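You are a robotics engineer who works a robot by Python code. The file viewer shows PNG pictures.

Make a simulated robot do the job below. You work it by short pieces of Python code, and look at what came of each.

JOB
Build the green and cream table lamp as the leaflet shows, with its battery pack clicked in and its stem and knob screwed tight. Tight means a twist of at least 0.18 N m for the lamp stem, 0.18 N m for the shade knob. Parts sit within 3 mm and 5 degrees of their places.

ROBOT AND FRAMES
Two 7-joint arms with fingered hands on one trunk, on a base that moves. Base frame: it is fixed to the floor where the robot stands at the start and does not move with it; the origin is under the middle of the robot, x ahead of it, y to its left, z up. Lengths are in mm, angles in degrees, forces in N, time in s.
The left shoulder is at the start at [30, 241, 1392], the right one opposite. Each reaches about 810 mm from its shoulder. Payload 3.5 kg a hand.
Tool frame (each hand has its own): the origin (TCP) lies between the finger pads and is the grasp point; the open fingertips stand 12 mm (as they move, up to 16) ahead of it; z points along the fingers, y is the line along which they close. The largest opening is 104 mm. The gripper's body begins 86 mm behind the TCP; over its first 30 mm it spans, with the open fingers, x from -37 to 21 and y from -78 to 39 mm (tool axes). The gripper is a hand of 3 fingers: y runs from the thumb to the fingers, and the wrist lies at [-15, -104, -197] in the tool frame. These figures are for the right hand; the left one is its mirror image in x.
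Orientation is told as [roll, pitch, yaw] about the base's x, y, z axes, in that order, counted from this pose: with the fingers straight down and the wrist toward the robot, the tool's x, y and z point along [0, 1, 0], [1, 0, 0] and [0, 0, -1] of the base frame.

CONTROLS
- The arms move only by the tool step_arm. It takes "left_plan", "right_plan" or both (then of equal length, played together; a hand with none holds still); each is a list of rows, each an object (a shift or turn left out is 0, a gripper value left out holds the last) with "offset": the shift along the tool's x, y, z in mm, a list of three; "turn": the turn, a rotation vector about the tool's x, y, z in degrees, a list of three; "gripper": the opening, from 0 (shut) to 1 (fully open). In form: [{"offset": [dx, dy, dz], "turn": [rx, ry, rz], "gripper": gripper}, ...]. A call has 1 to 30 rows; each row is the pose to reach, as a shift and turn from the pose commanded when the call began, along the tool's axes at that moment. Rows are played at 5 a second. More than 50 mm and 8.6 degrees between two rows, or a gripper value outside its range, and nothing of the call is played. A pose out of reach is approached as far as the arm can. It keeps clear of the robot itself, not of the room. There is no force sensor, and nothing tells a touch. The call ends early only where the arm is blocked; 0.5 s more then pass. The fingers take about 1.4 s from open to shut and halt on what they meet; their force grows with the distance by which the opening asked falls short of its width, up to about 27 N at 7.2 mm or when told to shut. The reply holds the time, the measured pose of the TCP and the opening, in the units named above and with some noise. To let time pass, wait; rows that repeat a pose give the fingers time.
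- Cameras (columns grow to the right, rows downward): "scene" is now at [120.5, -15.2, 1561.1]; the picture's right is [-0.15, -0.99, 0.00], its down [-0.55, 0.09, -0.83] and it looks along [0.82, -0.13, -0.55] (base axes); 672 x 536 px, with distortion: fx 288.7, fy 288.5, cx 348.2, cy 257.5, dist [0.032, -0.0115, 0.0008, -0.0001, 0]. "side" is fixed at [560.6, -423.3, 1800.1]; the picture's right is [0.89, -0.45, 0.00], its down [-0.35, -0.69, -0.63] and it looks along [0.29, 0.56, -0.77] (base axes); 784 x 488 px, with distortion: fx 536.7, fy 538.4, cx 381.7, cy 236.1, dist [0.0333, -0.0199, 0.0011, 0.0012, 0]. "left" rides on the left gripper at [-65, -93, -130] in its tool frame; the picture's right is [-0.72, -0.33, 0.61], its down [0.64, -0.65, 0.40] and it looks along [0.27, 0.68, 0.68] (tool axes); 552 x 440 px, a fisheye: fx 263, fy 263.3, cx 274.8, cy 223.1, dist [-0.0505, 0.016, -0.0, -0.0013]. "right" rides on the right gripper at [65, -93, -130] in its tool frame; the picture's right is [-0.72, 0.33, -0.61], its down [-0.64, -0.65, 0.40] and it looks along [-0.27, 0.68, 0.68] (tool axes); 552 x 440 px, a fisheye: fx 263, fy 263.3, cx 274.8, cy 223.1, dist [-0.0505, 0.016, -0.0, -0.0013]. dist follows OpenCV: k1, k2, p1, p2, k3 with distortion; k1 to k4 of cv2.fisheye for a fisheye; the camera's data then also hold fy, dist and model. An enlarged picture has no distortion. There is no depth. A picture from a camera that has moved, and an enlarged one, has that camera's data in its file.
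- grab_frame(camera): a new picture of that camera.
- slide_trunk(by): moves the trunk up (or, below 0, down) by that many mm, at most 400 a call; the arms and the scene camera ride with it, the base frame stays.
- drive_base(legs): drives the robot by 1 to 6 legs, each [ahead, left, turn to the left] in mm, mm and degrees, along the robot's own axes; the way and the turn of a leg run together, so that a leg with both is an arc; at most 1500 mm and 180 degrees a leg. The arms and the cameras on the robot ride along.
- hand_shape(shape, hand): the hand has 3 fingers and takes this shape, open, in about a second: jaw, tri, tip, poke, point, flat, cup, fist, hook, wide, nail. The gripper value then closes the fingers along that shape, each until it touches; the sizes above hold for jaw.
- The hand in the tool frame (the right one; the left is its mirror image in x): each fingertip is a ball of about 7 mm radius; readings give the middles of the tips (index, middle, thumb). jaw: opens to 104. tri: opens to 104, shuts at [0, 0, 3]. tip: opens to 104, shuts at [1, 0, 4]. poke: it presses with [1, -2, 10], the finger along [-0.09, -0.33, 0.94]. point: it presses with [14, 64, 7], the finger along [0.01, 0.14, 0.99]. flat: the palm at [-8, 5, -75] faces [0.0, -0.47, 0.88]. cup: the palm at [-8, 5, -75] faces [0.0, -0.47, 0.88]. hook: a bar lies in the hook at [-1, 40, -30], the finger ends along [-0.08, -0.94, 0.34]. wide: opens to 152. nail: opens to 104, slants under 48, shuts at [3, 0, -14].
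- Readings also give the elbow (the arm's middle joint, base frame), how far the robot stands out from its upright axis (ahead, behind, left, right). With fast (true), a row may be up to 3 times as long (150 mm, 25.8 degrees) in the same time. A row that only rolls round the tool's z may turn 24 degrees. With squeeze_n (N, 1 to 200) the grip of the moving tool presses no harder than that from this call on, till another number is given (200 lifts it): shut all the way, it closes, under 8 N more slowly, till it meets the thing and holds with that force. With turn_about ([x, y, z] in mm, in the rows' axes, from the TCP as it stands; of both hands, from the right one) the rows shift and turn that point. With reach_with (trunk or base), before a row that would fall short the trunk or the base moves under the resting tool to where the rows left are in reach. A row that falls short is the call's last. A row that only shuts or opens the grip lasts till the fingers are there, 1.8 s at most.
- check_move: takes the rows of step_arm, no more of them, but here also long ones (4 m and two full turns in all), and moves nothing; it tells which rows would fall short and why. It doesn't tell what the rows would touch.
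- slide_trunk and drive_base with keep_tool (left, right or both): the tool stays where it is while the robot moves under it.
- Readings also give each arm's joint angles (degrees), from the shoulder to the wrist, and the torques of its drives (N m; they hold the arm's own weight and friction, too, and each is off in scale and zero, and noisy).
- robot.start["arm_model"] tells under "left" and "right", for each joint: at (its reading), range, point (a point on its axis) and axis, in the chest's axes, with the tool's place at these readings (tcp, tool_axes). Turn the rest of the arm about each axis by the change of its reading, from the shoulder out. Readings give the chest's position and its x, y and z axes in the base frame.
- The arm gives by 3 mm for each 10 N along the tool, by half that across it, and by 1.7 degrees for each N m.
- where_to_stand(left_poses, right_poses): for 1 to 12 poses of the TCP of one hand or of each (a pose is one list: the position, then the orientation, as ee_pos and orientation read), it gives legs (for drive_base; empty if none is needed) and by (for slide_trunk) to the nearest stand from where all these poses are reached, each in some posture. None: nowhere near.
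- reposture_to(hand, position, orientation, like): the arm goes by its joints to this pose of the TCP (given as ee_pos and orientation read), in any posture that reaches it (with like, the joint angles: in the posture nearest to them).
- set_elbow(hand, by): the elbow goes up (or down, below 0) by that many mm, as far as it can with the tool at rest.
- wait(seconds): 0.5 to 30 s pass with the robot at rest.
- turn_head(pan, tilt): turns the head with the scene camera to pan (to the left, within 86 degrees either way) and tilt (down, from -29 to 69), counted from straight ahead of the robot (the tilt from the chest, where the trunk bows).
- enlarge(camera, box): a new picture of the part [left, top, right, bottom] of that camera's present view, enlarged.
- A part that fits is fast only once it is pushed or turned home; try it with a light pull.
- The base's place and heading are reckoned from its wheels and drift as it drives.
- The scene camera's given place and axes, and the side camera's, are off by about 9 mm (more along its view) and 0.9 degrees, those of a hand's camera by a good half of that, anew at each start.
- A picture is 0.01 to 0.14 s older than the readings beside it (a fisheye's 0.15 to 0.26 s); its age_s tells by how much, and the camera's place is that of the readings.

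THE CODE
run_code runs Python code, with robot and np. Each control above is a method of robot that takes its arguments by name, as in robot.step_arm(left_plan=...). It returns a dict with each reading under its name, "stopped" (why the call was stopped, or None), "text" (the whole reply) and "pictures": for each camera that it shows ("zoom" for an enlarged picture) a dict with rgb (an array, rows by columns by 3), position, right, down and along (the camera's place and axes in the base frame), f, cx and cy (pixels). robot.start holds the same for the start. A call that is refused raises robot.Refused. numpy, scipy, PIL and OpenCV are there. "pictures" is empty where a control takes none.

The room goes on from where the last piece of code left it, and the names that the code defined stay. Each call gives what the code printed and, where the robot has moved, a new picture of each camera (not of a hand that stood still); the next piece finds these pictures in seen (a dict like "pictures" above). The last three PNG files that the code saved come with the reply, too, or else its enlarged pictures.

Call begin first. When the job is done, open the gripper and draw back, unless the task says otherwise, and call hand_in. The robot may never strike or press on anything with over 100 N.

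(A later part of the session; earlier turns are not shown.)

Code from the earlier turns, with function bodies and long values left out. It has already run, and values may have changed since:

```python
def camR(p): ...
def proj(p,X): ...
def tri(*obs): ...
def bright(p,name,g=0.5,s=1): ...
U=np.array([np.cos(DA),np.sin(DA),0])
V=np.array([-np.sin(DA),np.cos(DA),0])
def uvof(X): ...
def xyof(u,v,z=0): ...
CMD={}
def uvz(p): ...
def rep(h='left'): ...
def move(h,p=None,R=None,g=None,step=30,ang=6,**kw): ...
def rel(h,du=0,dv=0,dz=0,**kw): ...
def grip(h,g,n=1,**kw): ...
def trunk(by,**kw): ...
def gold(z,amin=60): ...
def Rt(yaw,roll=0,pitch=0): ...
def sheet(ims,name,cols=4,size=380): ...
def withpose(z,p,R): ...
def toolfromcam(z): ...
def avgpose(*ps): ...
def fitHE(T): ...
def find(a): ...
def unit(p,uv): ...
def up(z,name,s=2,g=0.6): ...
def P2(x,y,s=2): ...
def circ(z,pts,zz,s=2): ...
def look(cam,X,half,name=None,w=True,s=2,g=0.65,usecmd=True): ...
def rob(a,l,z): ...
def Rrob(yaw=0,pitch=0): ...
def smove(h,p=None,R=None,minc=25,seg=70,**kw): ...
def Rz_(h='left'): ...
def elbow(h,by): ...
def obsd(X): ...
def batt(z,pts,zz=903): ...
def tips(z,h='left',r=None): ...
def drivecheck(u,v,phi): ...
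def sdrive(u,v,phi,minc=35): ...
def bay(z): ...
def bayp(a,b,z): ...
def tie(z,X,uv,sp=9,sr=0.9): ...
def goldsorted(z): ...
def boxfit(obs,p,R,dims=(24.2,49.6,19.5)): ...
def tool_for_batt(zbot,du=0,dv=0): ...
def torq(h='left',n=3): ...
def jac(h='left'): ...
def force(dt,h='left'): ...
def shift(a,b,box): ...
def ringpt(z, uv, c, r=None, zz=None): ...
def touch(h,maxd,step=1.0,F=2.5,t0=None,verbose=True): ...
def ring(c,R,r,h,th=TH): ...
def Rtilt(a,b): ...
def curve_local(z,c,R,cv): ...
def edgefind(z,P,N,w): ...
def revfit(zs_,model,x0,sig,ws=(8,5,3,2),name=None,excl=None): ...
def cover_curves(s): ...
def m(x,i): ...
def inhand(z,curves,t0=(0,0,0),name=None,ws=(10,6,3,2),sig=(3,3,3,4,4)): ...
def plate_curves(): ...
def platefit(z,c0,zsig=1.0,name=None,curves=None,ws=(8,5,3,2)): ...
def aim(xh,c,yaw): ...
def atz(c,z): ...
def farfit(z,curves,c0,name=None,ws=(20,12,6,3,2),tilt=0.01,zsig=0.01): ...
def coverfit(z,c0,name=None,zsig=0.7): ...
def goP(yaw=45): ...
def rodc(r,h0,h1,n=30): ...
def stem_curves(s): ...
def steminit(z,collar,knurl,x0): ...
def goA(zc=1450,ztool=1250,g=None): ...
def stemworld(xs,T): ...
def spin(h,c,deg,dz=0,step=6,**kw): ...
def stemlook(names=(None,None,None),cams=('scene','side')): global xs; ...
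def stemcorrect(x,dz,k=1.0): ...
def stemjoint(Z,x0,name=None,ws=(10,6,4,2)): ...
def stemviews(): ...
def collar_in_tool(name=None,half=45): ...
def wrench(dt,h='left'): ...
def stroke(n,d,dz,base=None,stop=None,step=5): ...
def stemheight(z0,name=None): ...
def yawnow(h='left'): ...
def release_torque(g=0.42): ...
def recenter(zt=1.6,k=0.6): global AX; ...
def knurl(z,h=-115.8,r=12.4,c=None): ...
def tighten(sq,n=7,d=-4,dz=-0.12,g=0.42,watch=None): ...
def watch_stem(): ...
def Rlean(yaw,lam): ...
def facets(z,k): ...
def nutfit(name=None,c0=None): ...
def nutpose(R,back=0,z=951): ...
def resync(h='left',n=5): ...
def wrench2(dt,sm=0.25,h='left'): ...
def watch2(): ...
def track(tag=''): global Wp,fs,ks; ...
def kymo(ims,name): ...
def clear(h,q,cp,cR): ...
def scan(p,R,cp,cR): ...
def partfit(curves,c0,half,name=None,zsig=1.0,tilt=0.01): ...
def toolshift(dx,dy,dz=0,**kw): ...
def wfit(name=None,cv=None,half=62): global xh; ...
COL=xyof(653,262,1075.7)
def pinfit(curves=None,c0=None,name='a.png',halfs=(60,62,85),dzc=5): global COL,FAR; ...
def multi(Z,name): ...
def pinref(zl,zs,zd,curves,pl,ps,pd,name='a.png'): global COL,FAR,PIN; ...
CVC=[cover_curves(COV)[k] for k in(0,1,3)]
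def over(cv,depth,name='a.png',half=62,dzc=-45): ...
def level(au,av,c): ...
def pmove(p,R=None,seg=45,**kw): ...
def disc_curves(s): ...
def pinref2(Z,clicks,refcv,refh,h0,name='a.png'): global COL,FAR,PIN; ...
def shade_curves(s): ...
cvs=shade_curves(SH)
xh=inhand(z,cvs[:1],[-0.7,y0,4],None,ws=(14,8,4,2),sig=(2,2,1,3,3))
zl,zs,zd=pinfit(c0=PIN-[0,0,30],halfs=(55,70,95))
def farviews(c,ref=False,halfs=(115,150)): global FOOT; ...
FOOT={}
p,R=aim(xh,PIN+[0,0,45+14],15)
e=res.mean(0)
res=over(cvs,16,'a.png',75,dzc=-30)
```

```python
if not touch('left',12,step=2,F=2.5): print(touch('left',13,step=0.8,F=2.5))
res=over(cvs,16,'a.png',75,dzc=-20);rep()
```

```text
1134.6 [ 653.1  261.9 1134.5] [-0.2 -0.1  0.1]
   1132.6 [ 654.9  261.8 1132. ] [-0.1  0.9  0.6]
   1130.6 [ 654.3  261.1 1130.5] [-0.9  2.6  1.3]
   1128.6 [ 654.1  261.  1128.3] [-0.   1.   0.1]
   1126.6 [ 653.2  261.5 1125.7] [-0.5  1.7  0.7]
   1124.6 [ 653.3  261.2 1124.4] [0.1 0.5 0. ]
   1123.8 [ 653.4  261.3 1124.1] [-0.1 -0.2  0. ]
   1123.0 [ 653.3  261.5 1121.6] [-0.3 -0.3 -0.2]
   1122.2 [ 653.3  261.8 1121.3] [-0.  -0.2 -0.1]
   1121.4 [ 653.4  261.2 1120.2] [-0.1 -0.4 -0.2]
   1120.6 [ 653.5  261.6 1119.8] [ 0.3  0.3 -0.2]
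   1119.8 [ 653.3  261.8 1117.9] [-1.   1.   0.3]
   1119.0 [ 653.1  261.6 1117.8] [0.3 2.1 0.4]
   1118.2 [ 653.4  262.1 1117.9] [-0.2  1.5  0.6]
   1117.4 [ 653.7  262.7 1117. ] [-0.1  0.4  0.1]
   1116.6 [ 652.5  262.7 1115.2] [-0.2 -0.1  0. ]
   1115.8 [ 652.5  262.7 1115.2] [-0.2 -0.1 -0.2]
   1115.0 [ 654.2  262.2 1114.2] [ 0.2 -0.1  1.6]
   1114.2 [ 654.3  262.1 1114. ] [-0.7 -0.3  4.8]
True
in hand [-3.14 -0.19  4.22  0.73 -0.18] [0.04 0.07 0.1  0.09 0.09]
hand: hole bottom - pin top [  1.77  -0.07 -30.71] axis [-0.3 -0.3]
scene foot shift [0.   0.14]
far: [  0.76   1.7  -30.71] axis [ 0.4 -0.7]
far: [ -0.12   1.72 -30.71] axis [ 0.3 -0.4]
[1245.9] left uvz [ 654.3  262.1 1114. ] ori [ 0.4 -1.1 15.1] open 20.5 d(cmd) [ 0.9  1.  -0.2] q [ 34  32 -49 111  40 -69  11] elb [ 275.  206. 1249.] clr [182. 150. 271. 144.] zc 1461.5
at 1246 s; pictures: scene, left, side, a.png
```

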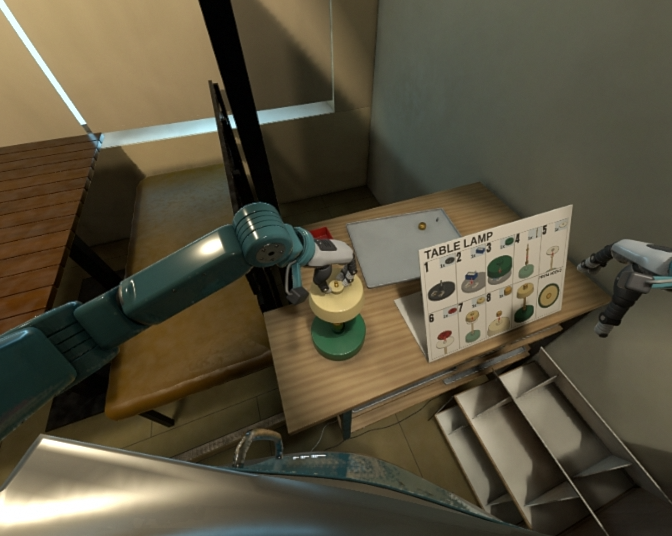

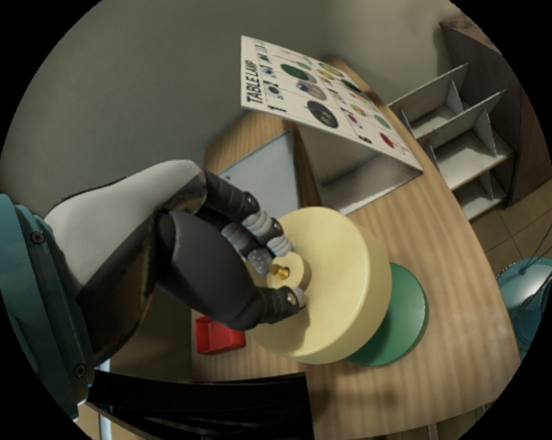

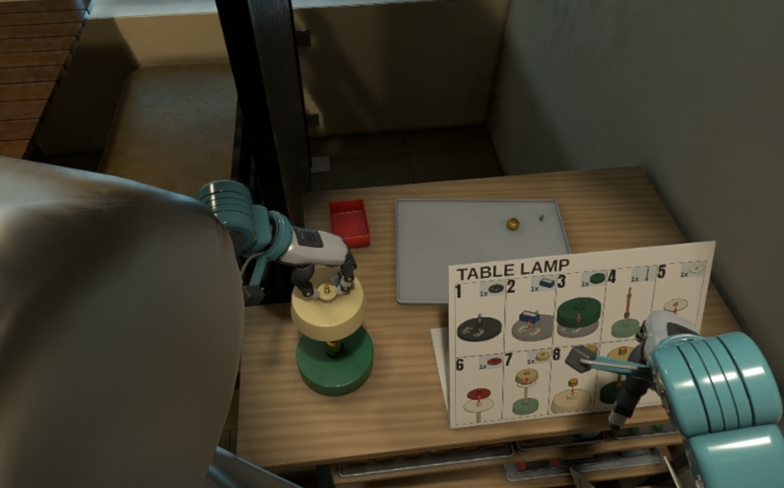

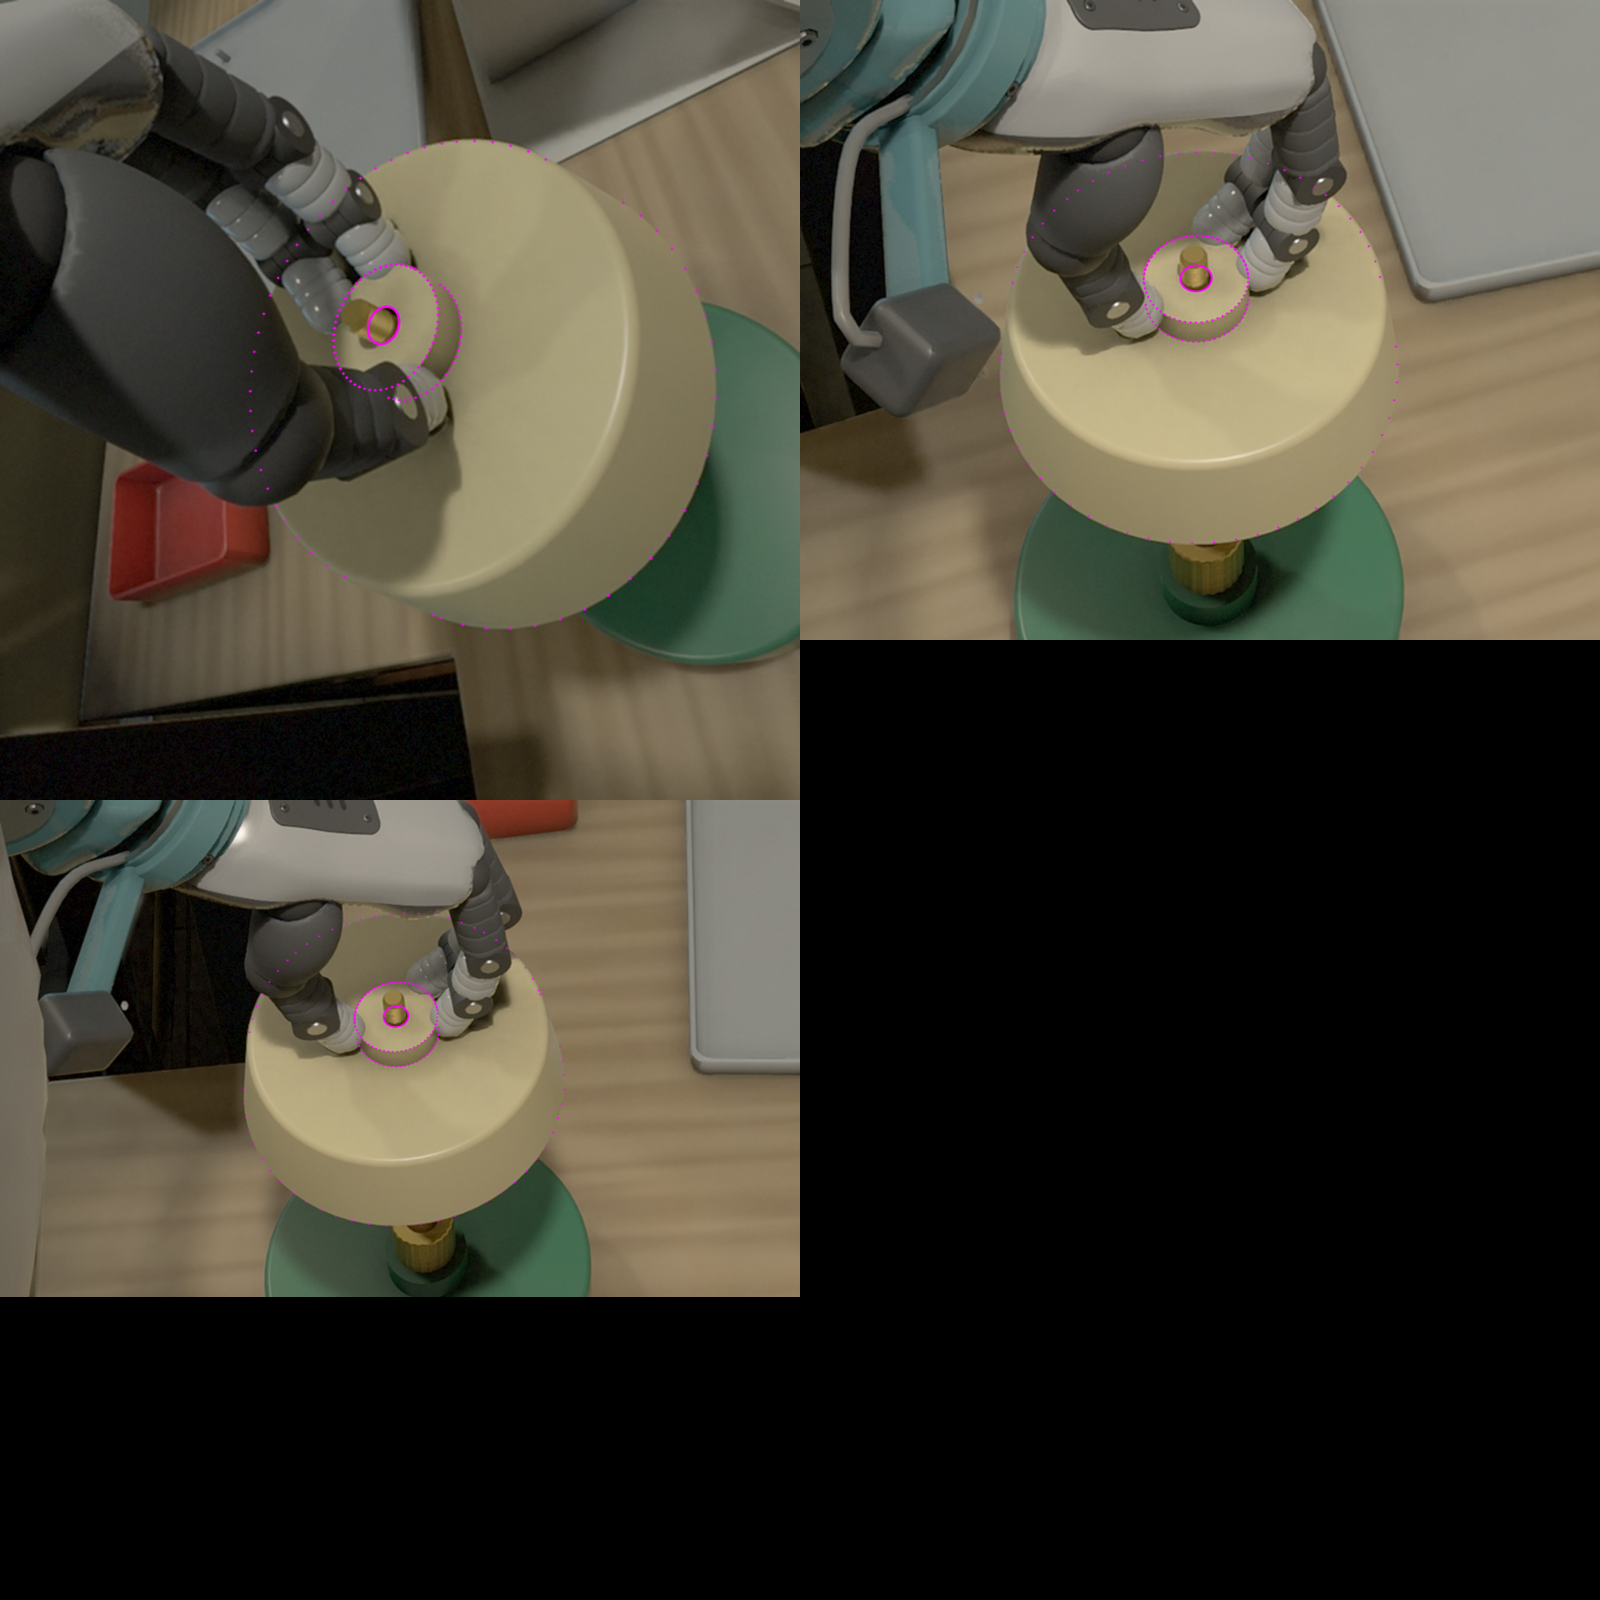

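```python
rel('left',dz=1.6);grip('left',0.48,1)
move('left',CMD['left'][0]+[0,0,12],step=6);move('left',atz(CMD['left'][0],1150),step=15,g=0.7)
za_=look('left',atz(PIN,1100),75);zb_=look('left',atz(PIN,1115),22,'b.png',w=False)
x,sd=revfit([za_],lambda x,i:(x[:3],Rtilt(x[3],x[4]),cvs[:2]+cvs[3:]),list(atz(PIN,1110.5))+[0,0],[2,2,1,2,2],(8,4,2),'a.png');print('shade hub top',uvz(x[:3]),x[3:]);SHT=x[:3].copy()
def pin_curves(L): return [rodc(4,0,L-1,8)+[(3,L)],[(3,L)]]
zs=look('scene',atz(PIN,1112)+FAR['scene'],30,w=False);zd=look('side',atz(PIN,1112)+FAR['side'],30,w=False)
M=[]
for z_,d_ in((zb_,0),(zs,FAR['scene']),(zd,FAR['side'])):
    c=farfit(z_,[[(15,0)],[(15,0),(15,-10)]],SHT+d_,ws=(25,12,6,3,2))[:3]
    y,sd=revfit([z_],lambda y,i:(c+y[0]*U+y[1]*V,np.eye(3),pin_curves(y[2])),[0,0,13],[0.4,0.4,2],(12,6,3,2));print(y.round(2),sd.round(2));M.append((z_,c+y[0]*U+y[1]*V,np.eye(3),pin_curves(y[2])))
multi(M,'c.png')
LAMPTOP=[1126,60]
```

```text
shade hub top [ 655.81  259.92 1110.03] [ 0.17 -0.12]
[-0.58  0.23 12.08] [0.03 0.03 0.06]
[-0.4  -0.24 12.89] [0.04 0.06 0.1 ]
[ 0.01 -0.45 12.98] [0.03 0.05 0.08]
at 1250 s; pictures: scene, left, side, b.png, a.png, c.png
```

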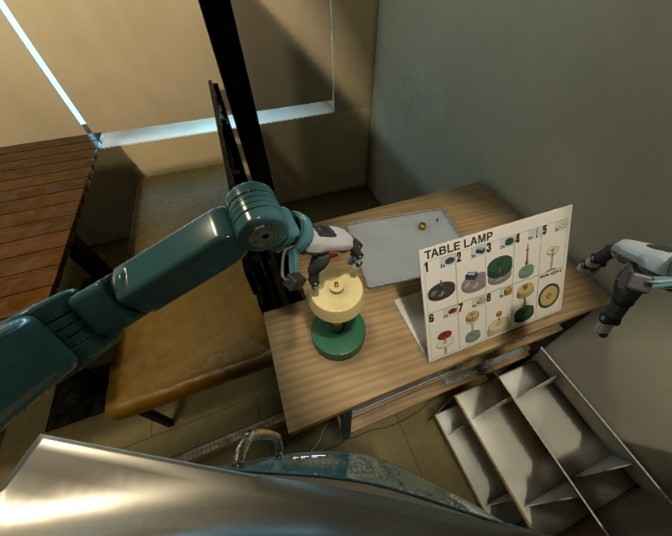

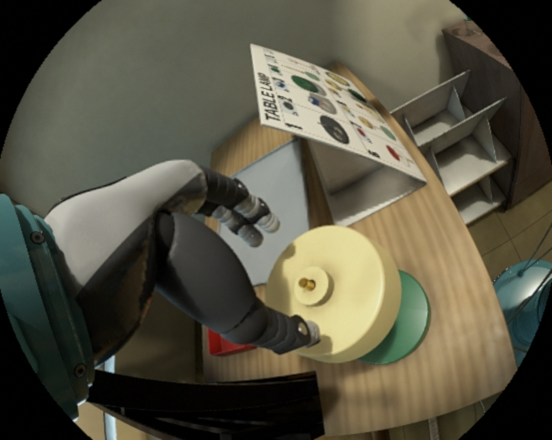

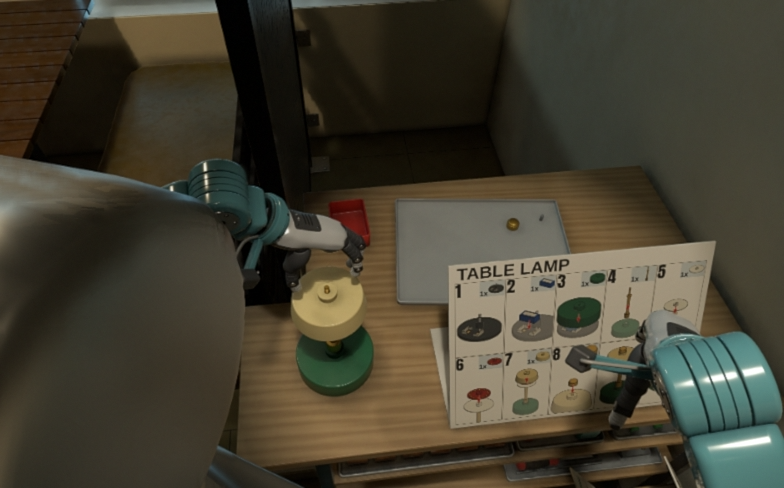

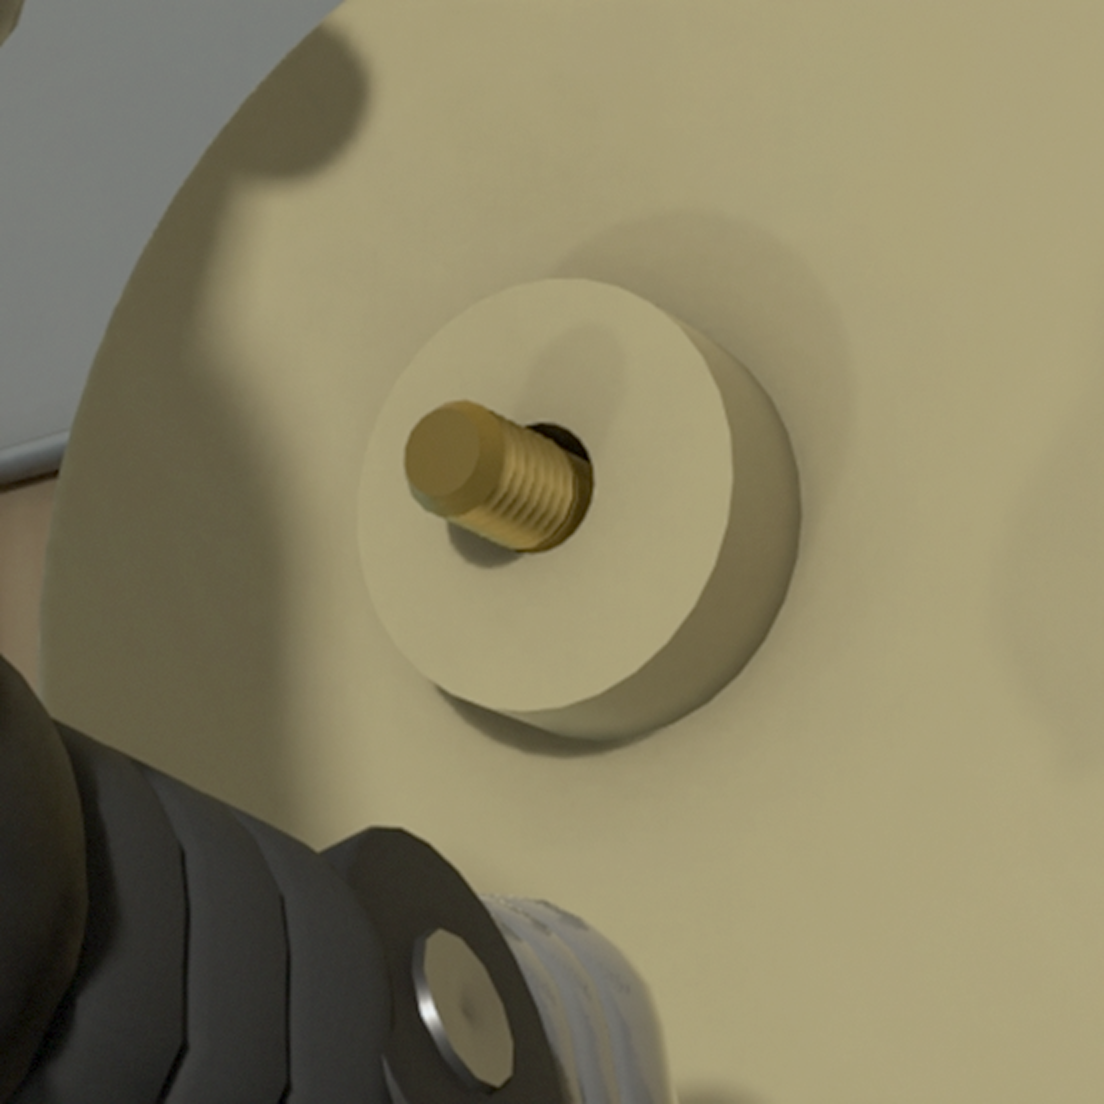

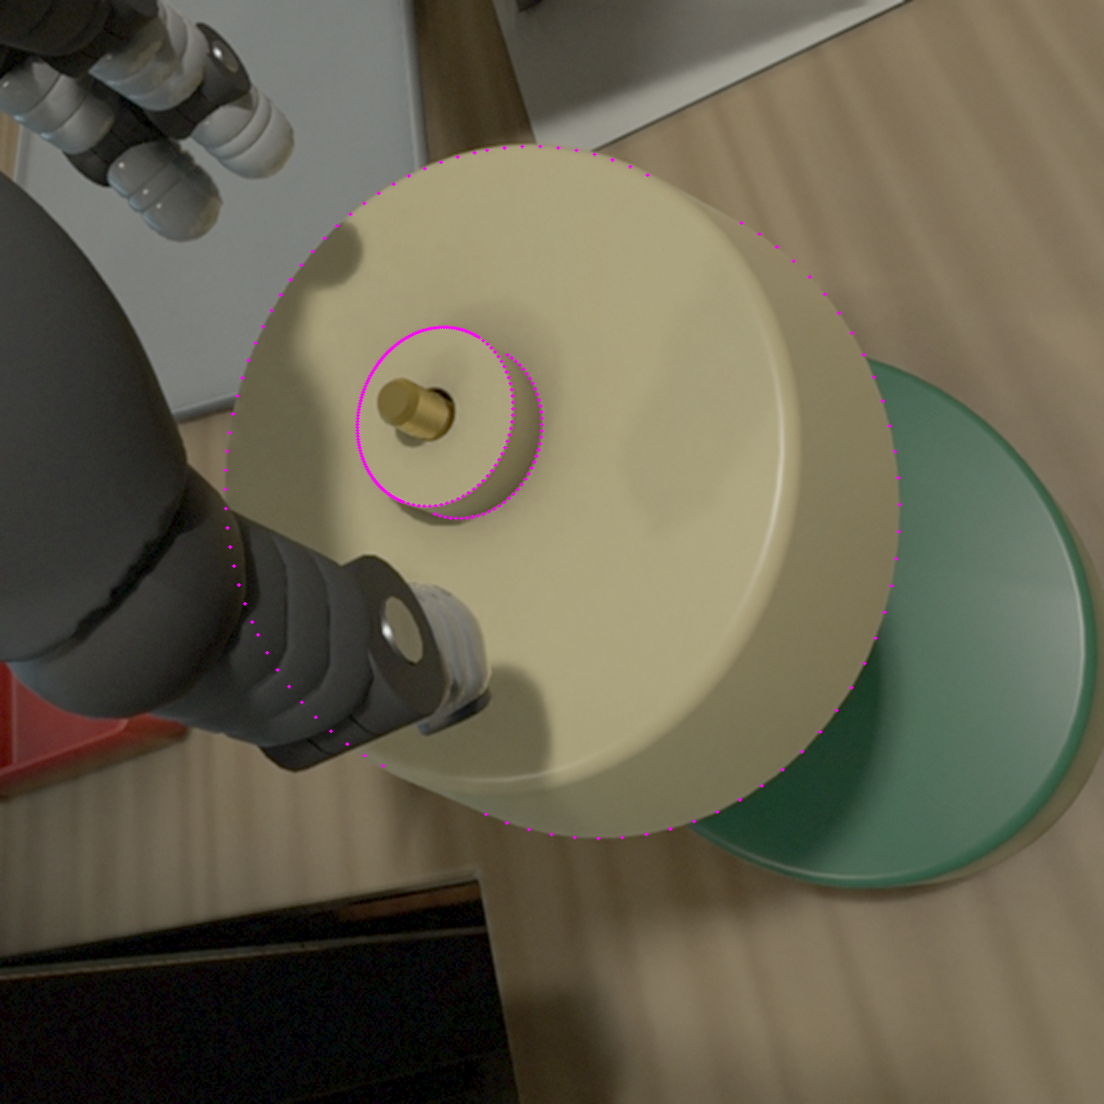

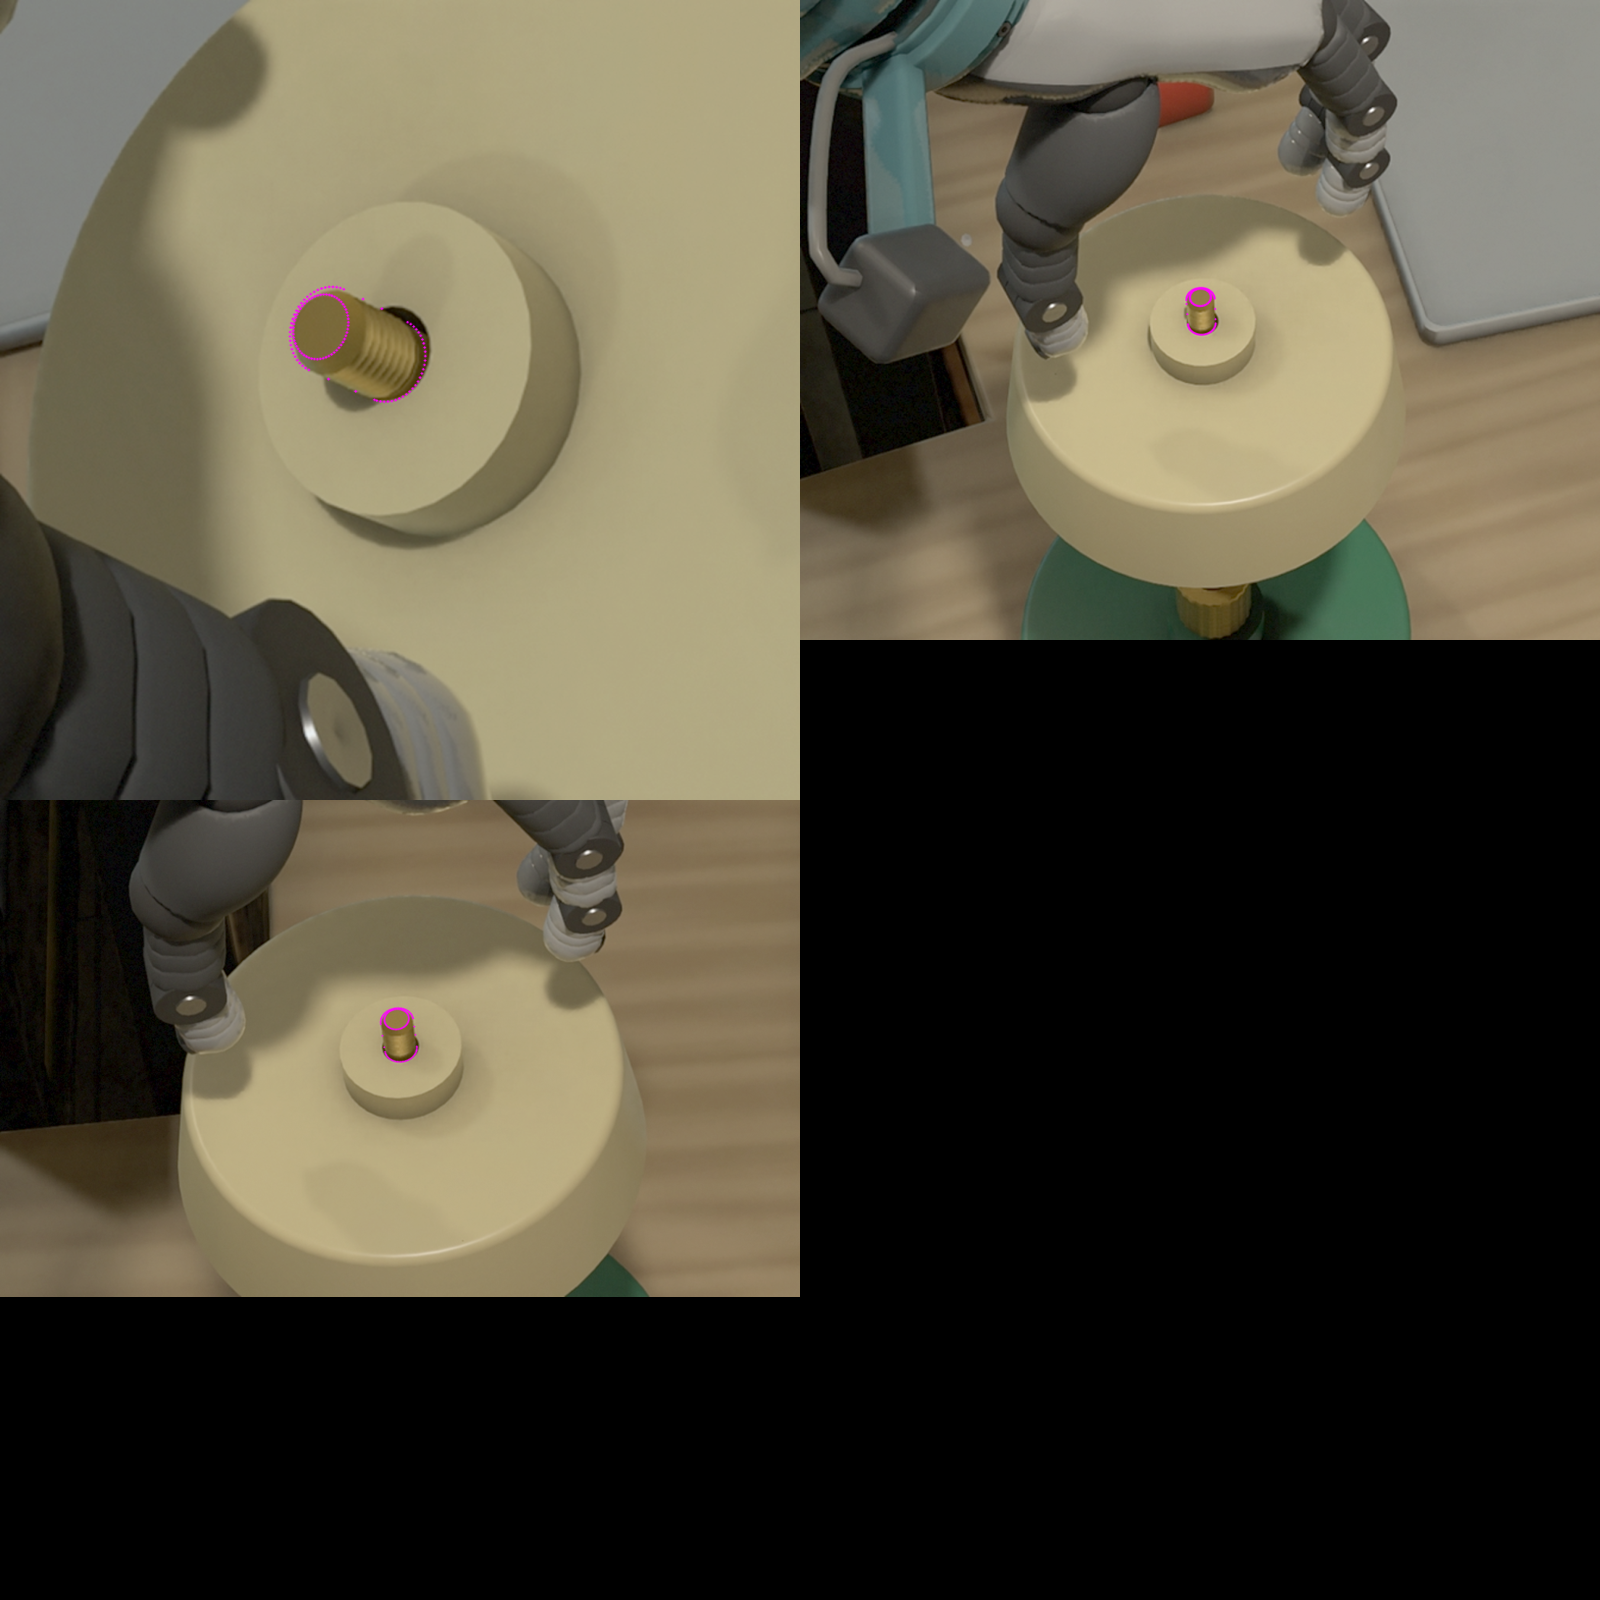

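```python
goP(50)
smove('left',xyof(1020,515,1200),Rt(50));trunk(-90);rep()
pmove(xyof(1060,545,1050),Rt(55),g=0.6)
pmove(xyof(1085,555,965),Rt(55))
k0=look('left',xyof(1060,537,893),28,'a.png')
pmove(xyof(1040,525,945),Rt(55))
k1=look('left',xyof(1060,537,893),28,'b.png')
pmove(xyof(1045,565,935),Rt(55))
k2=look('left',xyof(1060,537,893),28,'c.png')
```

```text
trunk [426.3, -319.4, 1451.5] None []
[1254.8] left uvz [ 511.6  365.1 1249. ] ori [-0.2 -0.1 59.3] open 71.9 d(cmd) [ 1.9  0.3 -1. ] q [ 39  47 -27 126  43 -98  43] elb [ 209.  232. 1299.] clr [ 83. 334. 403. 300.] zc 1450.4  ["left joints allow a turn about the tool's z of: [210.0, -120.0]"]
base [ 618.58 -158.77] 45.7 None []
base [ 741.49 -143.83] 30.4 None []
base [ 735.25 -142.9 ] 17.8 None []
[1264.2] left uvz [ 986.4  488.7 1231.8] ori [ 0.  -0.3 50.4] open 71.9 d(cmd) [0. 0. 0.] q [ 13  72  -2 106  48 -80  47] elb [ 640.  383. 1363.] clr [ 60. 208. 386. 186.] zc 1450.4  
trunk [643.7, -396.6, 1362.5] None []
[1267.3] left uvz [1019.2  515.5 1111.1] ori [ 0.1 -0.2 49.8] open 71.9 d(cmd) [0. 0. 0.] q [ 22  60  -4  95  40 -80  37] elb [ 686.  368. 1228.] clr [ 98. 118. 266.  56.] zc 1362.5  
[1268.2] left uvz [1021.4  516.6 1110.1] ori [ 0.3 -0.1 49.9] open 71.9 d(cmd) [ 2.2  1.2 -1. ] q [ 28  70 -19  95  47 -72  45] elb [ 669.  387. 1274.] clr [ 76. 130. 265. 102.] zc 1360.1  
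[1269.8] left uvz [1061.3  545.2 1047.8] ori [-0.   0.5 55.1] open 62.5 d(cmd) [ 1.3  0.2 -2.2] q [ 37  57 -25  76  37 -68  42] elb [ 728.  369. 1231.] clr [133.  95. 204.  67.] zc 1360.1  ["left joints allow a turn about the tool's z of: [70.0, -80.0]"]
[1270.9] left uvz [1061.1  545.3 1048.1] ori [ 0.   0.3 55. ] open 62.5 d(cmd) [ 1.1  0.3 -1.9] q [ 46  64 -45  76  44 -62  50] elb [ 721.  381. 1266.] clr [121. 121. 203. 100.] zc 1360.1  
[1272.6] left uvz [1085.8  554.9  963.8] ori [ 0.   0.5 55. ] open 62.2 d(cmd) [ 0.8 -0.1 -1.2] q [ 46  51 -46  56  40 -50  45] elb [ 771.  354. 1226.] clr [175.  65. 118.  76.] zc 1360.1  ["left joints allow a turn about the tool's z of: [30.0, -50.0]"]
[1274.7] left uvz [1064.2  540.   955.5] ori [ 0.   0.2 55.2] open 62.2 d(cmd) [1.7 0.  0.5] q [ 56  60 -75  65  46 -44  62] elb [ 749.  377. 1263.] clr [146. 100. 109. 103.] zc 1361.3  
[1275.4] left uvz [1039.2  525.1  944.6] ori [ 0.   0.1 55. ] open 62.2 d(cmd) [-0.8  0.1 -0.4] q [ 52  64 -75  73  41 -44  69] elb [ 725.  380. 1265.] clr [122.  99. 100. 102.] zc 1361.3  ["left joints allow a turn about the tool's z of: [20.0, -80.0]"]
[1276.7] left uvz [1046.9  565.7  935.4] ori [-0.1  0.4 55.1] open 62.2 d(cmd) [1.9 0.7 0.4] q [ 54  59 -74  57  50 -37  55] elb [ 752.  374. 1254.] clr [149.  99.  89.  96.] zc 1361.3  ["left joints allow a turn about the tool's z of: [10.0, -60.0]"]
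at 1277 s; pictures: scene, right, left, side, a.png, b.png, c.png
```

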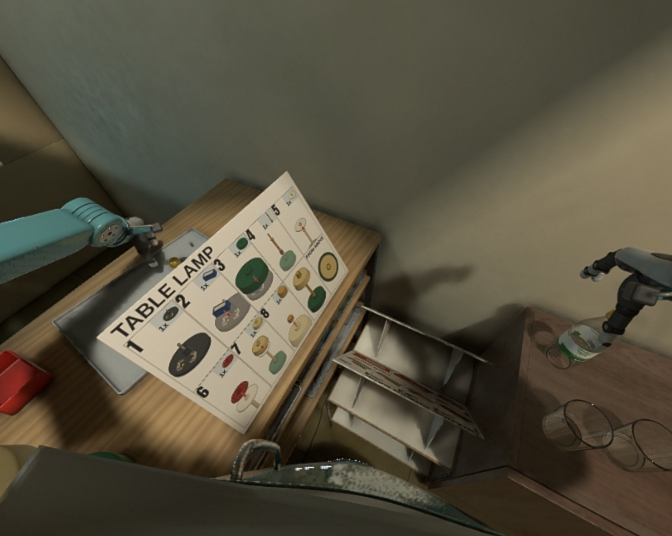

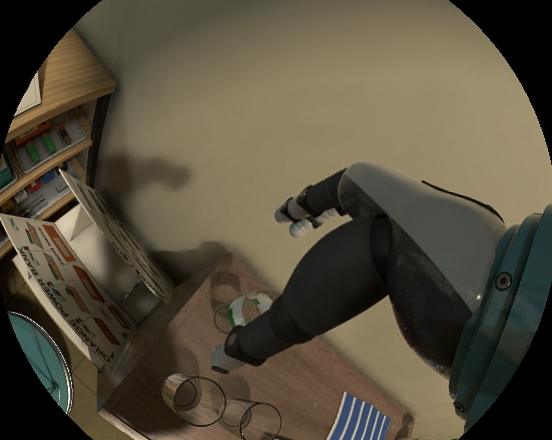

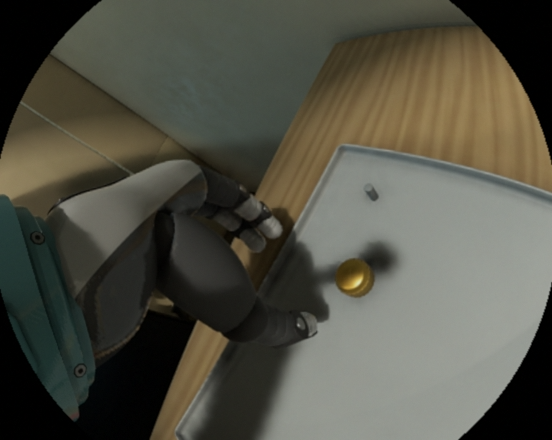

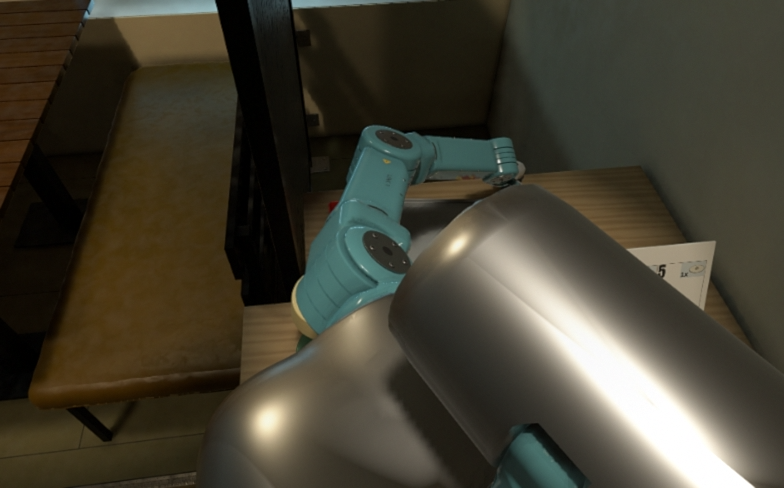

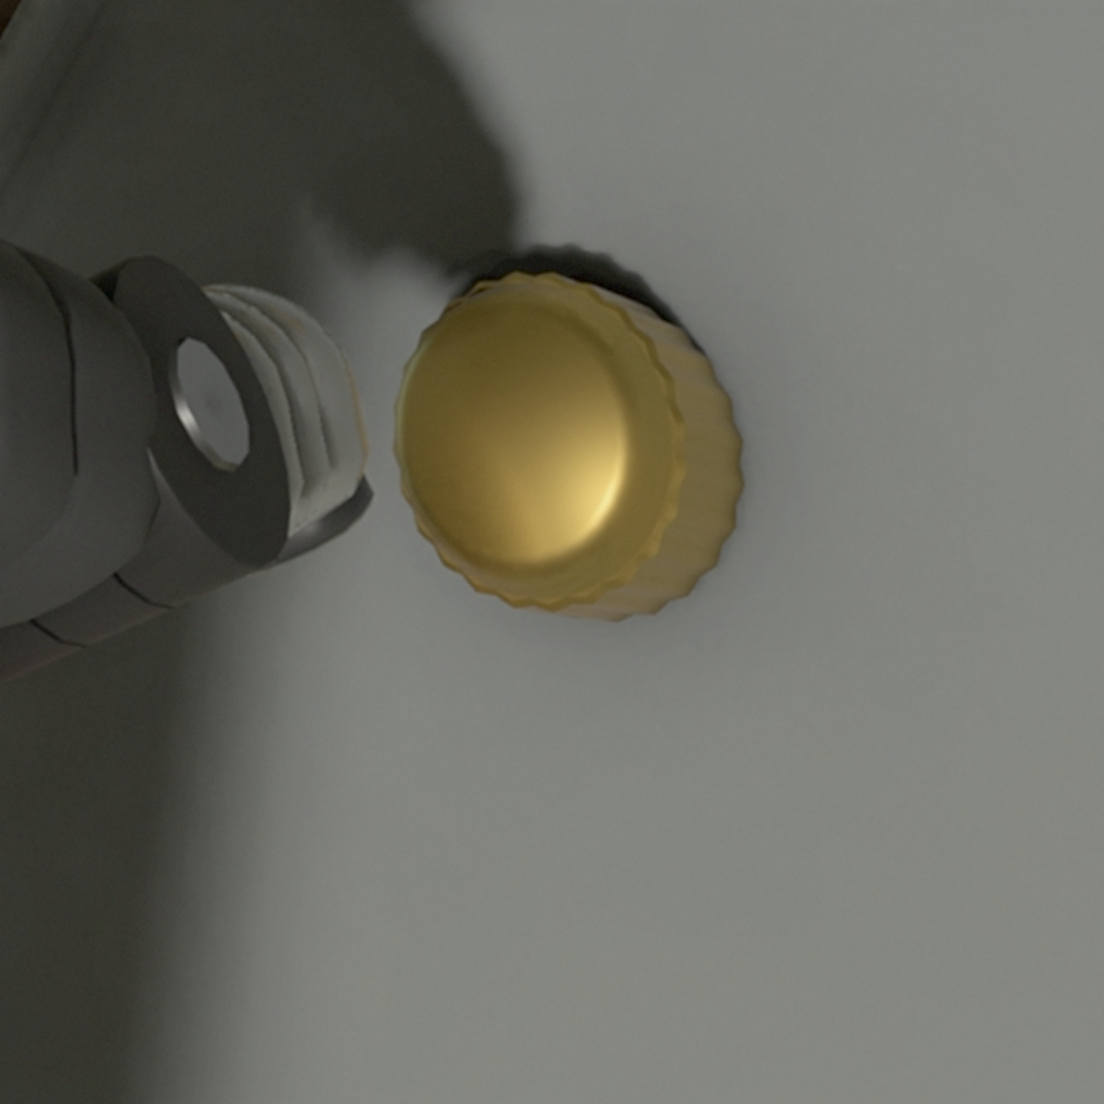

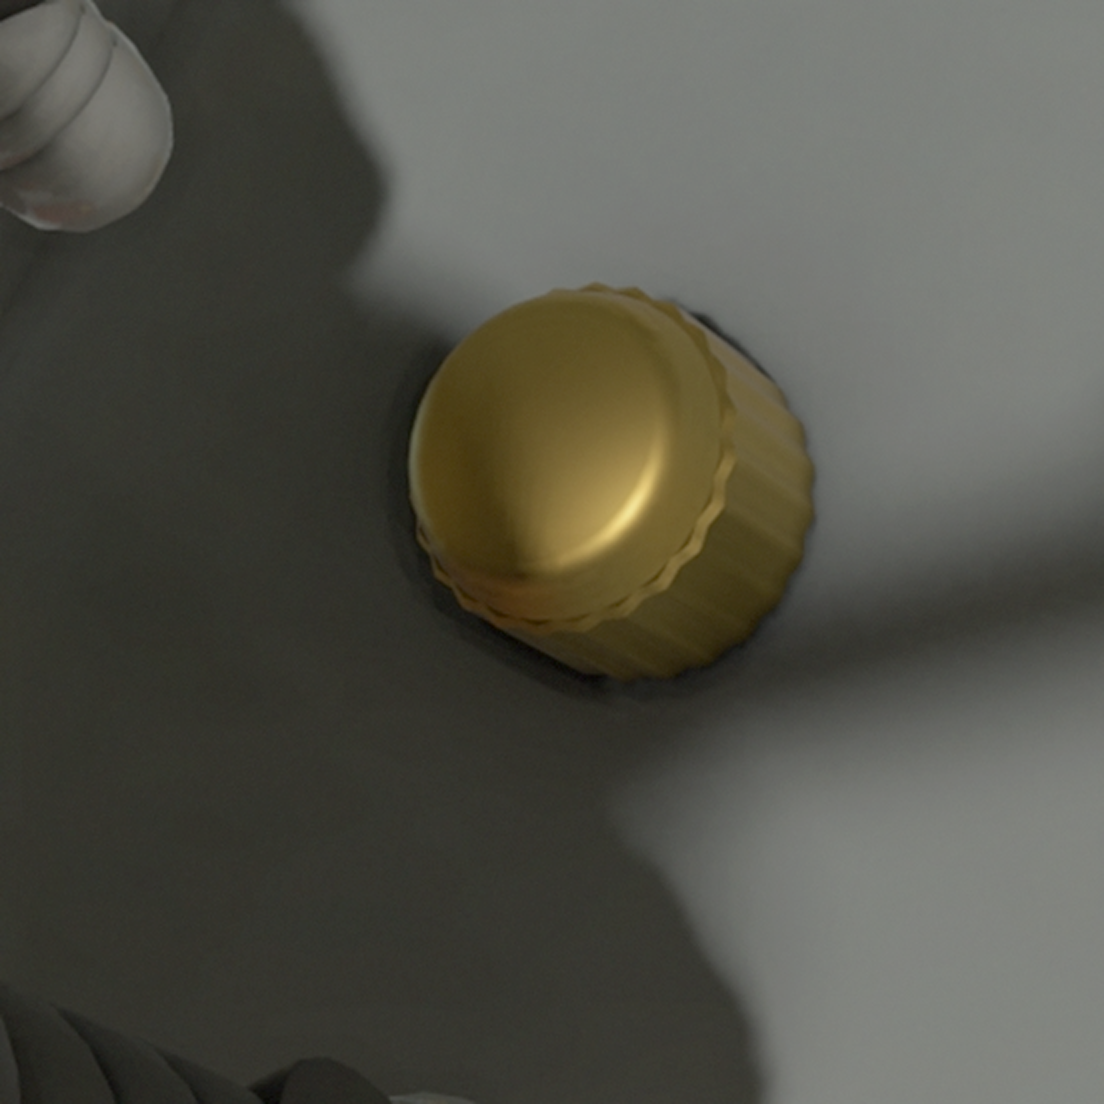

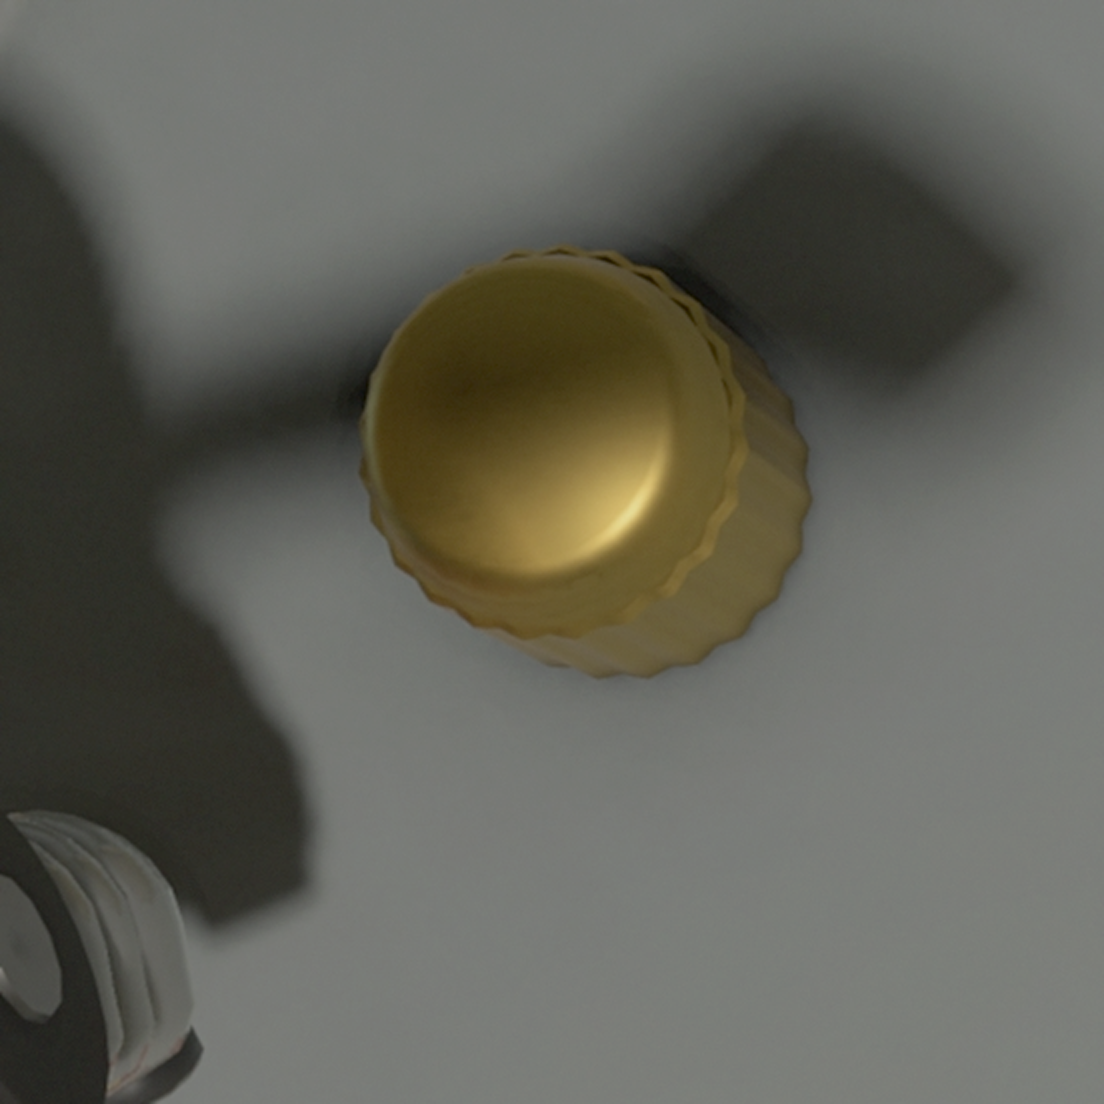

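```python
X,rr=tri((k0,P2(540,440)),(k1,P2(572,458)),(k2,P2(553,442)));print(uvz(X),rr)
def knob_curves(s):
    r_,hf,rc,ht=s
    return [[(r_,0),(r_,hf),(rc,ht-2),(rc-0.6,ht-0.6),(rc-2,ht)],[(r_,hf)]]
x,sd=revfit([k0,k1,k2],lambda x,i:(x[:3]+(x[7+2*i]*U+x[8+2*i]*V),np.eye(3),knob_curves(x[3:7])),list(atz(X,883.5))+[13,X[2]-883.5,12.3,X[2]-883.5+5]+[0]*6,[2,2,1,1,3,0.5,3]+[0.5]*6,(20,12,6,4,3),'a.png')
print(uvz(x[:3]),x[3:].round(2),sd.round(2))
KC=x[:3].copy();KN=x[3:7].copy();cvk=knob_curves(KN)
```

```text
[1064.56  531.98  897.33] [0.03 0.3  0.27]
[1064.67  532.99  883.51] [13.27 13.03 11.88 17.39 -0.13  0.04  0.32 -0.14 -0.2   0.16] [0.34 0.46 0.81 0.06 0.1  0.22 0.35 0.31 0.29 0.29 0.31 0.29 0.29]
at 1277 s; pictures: a.png
```

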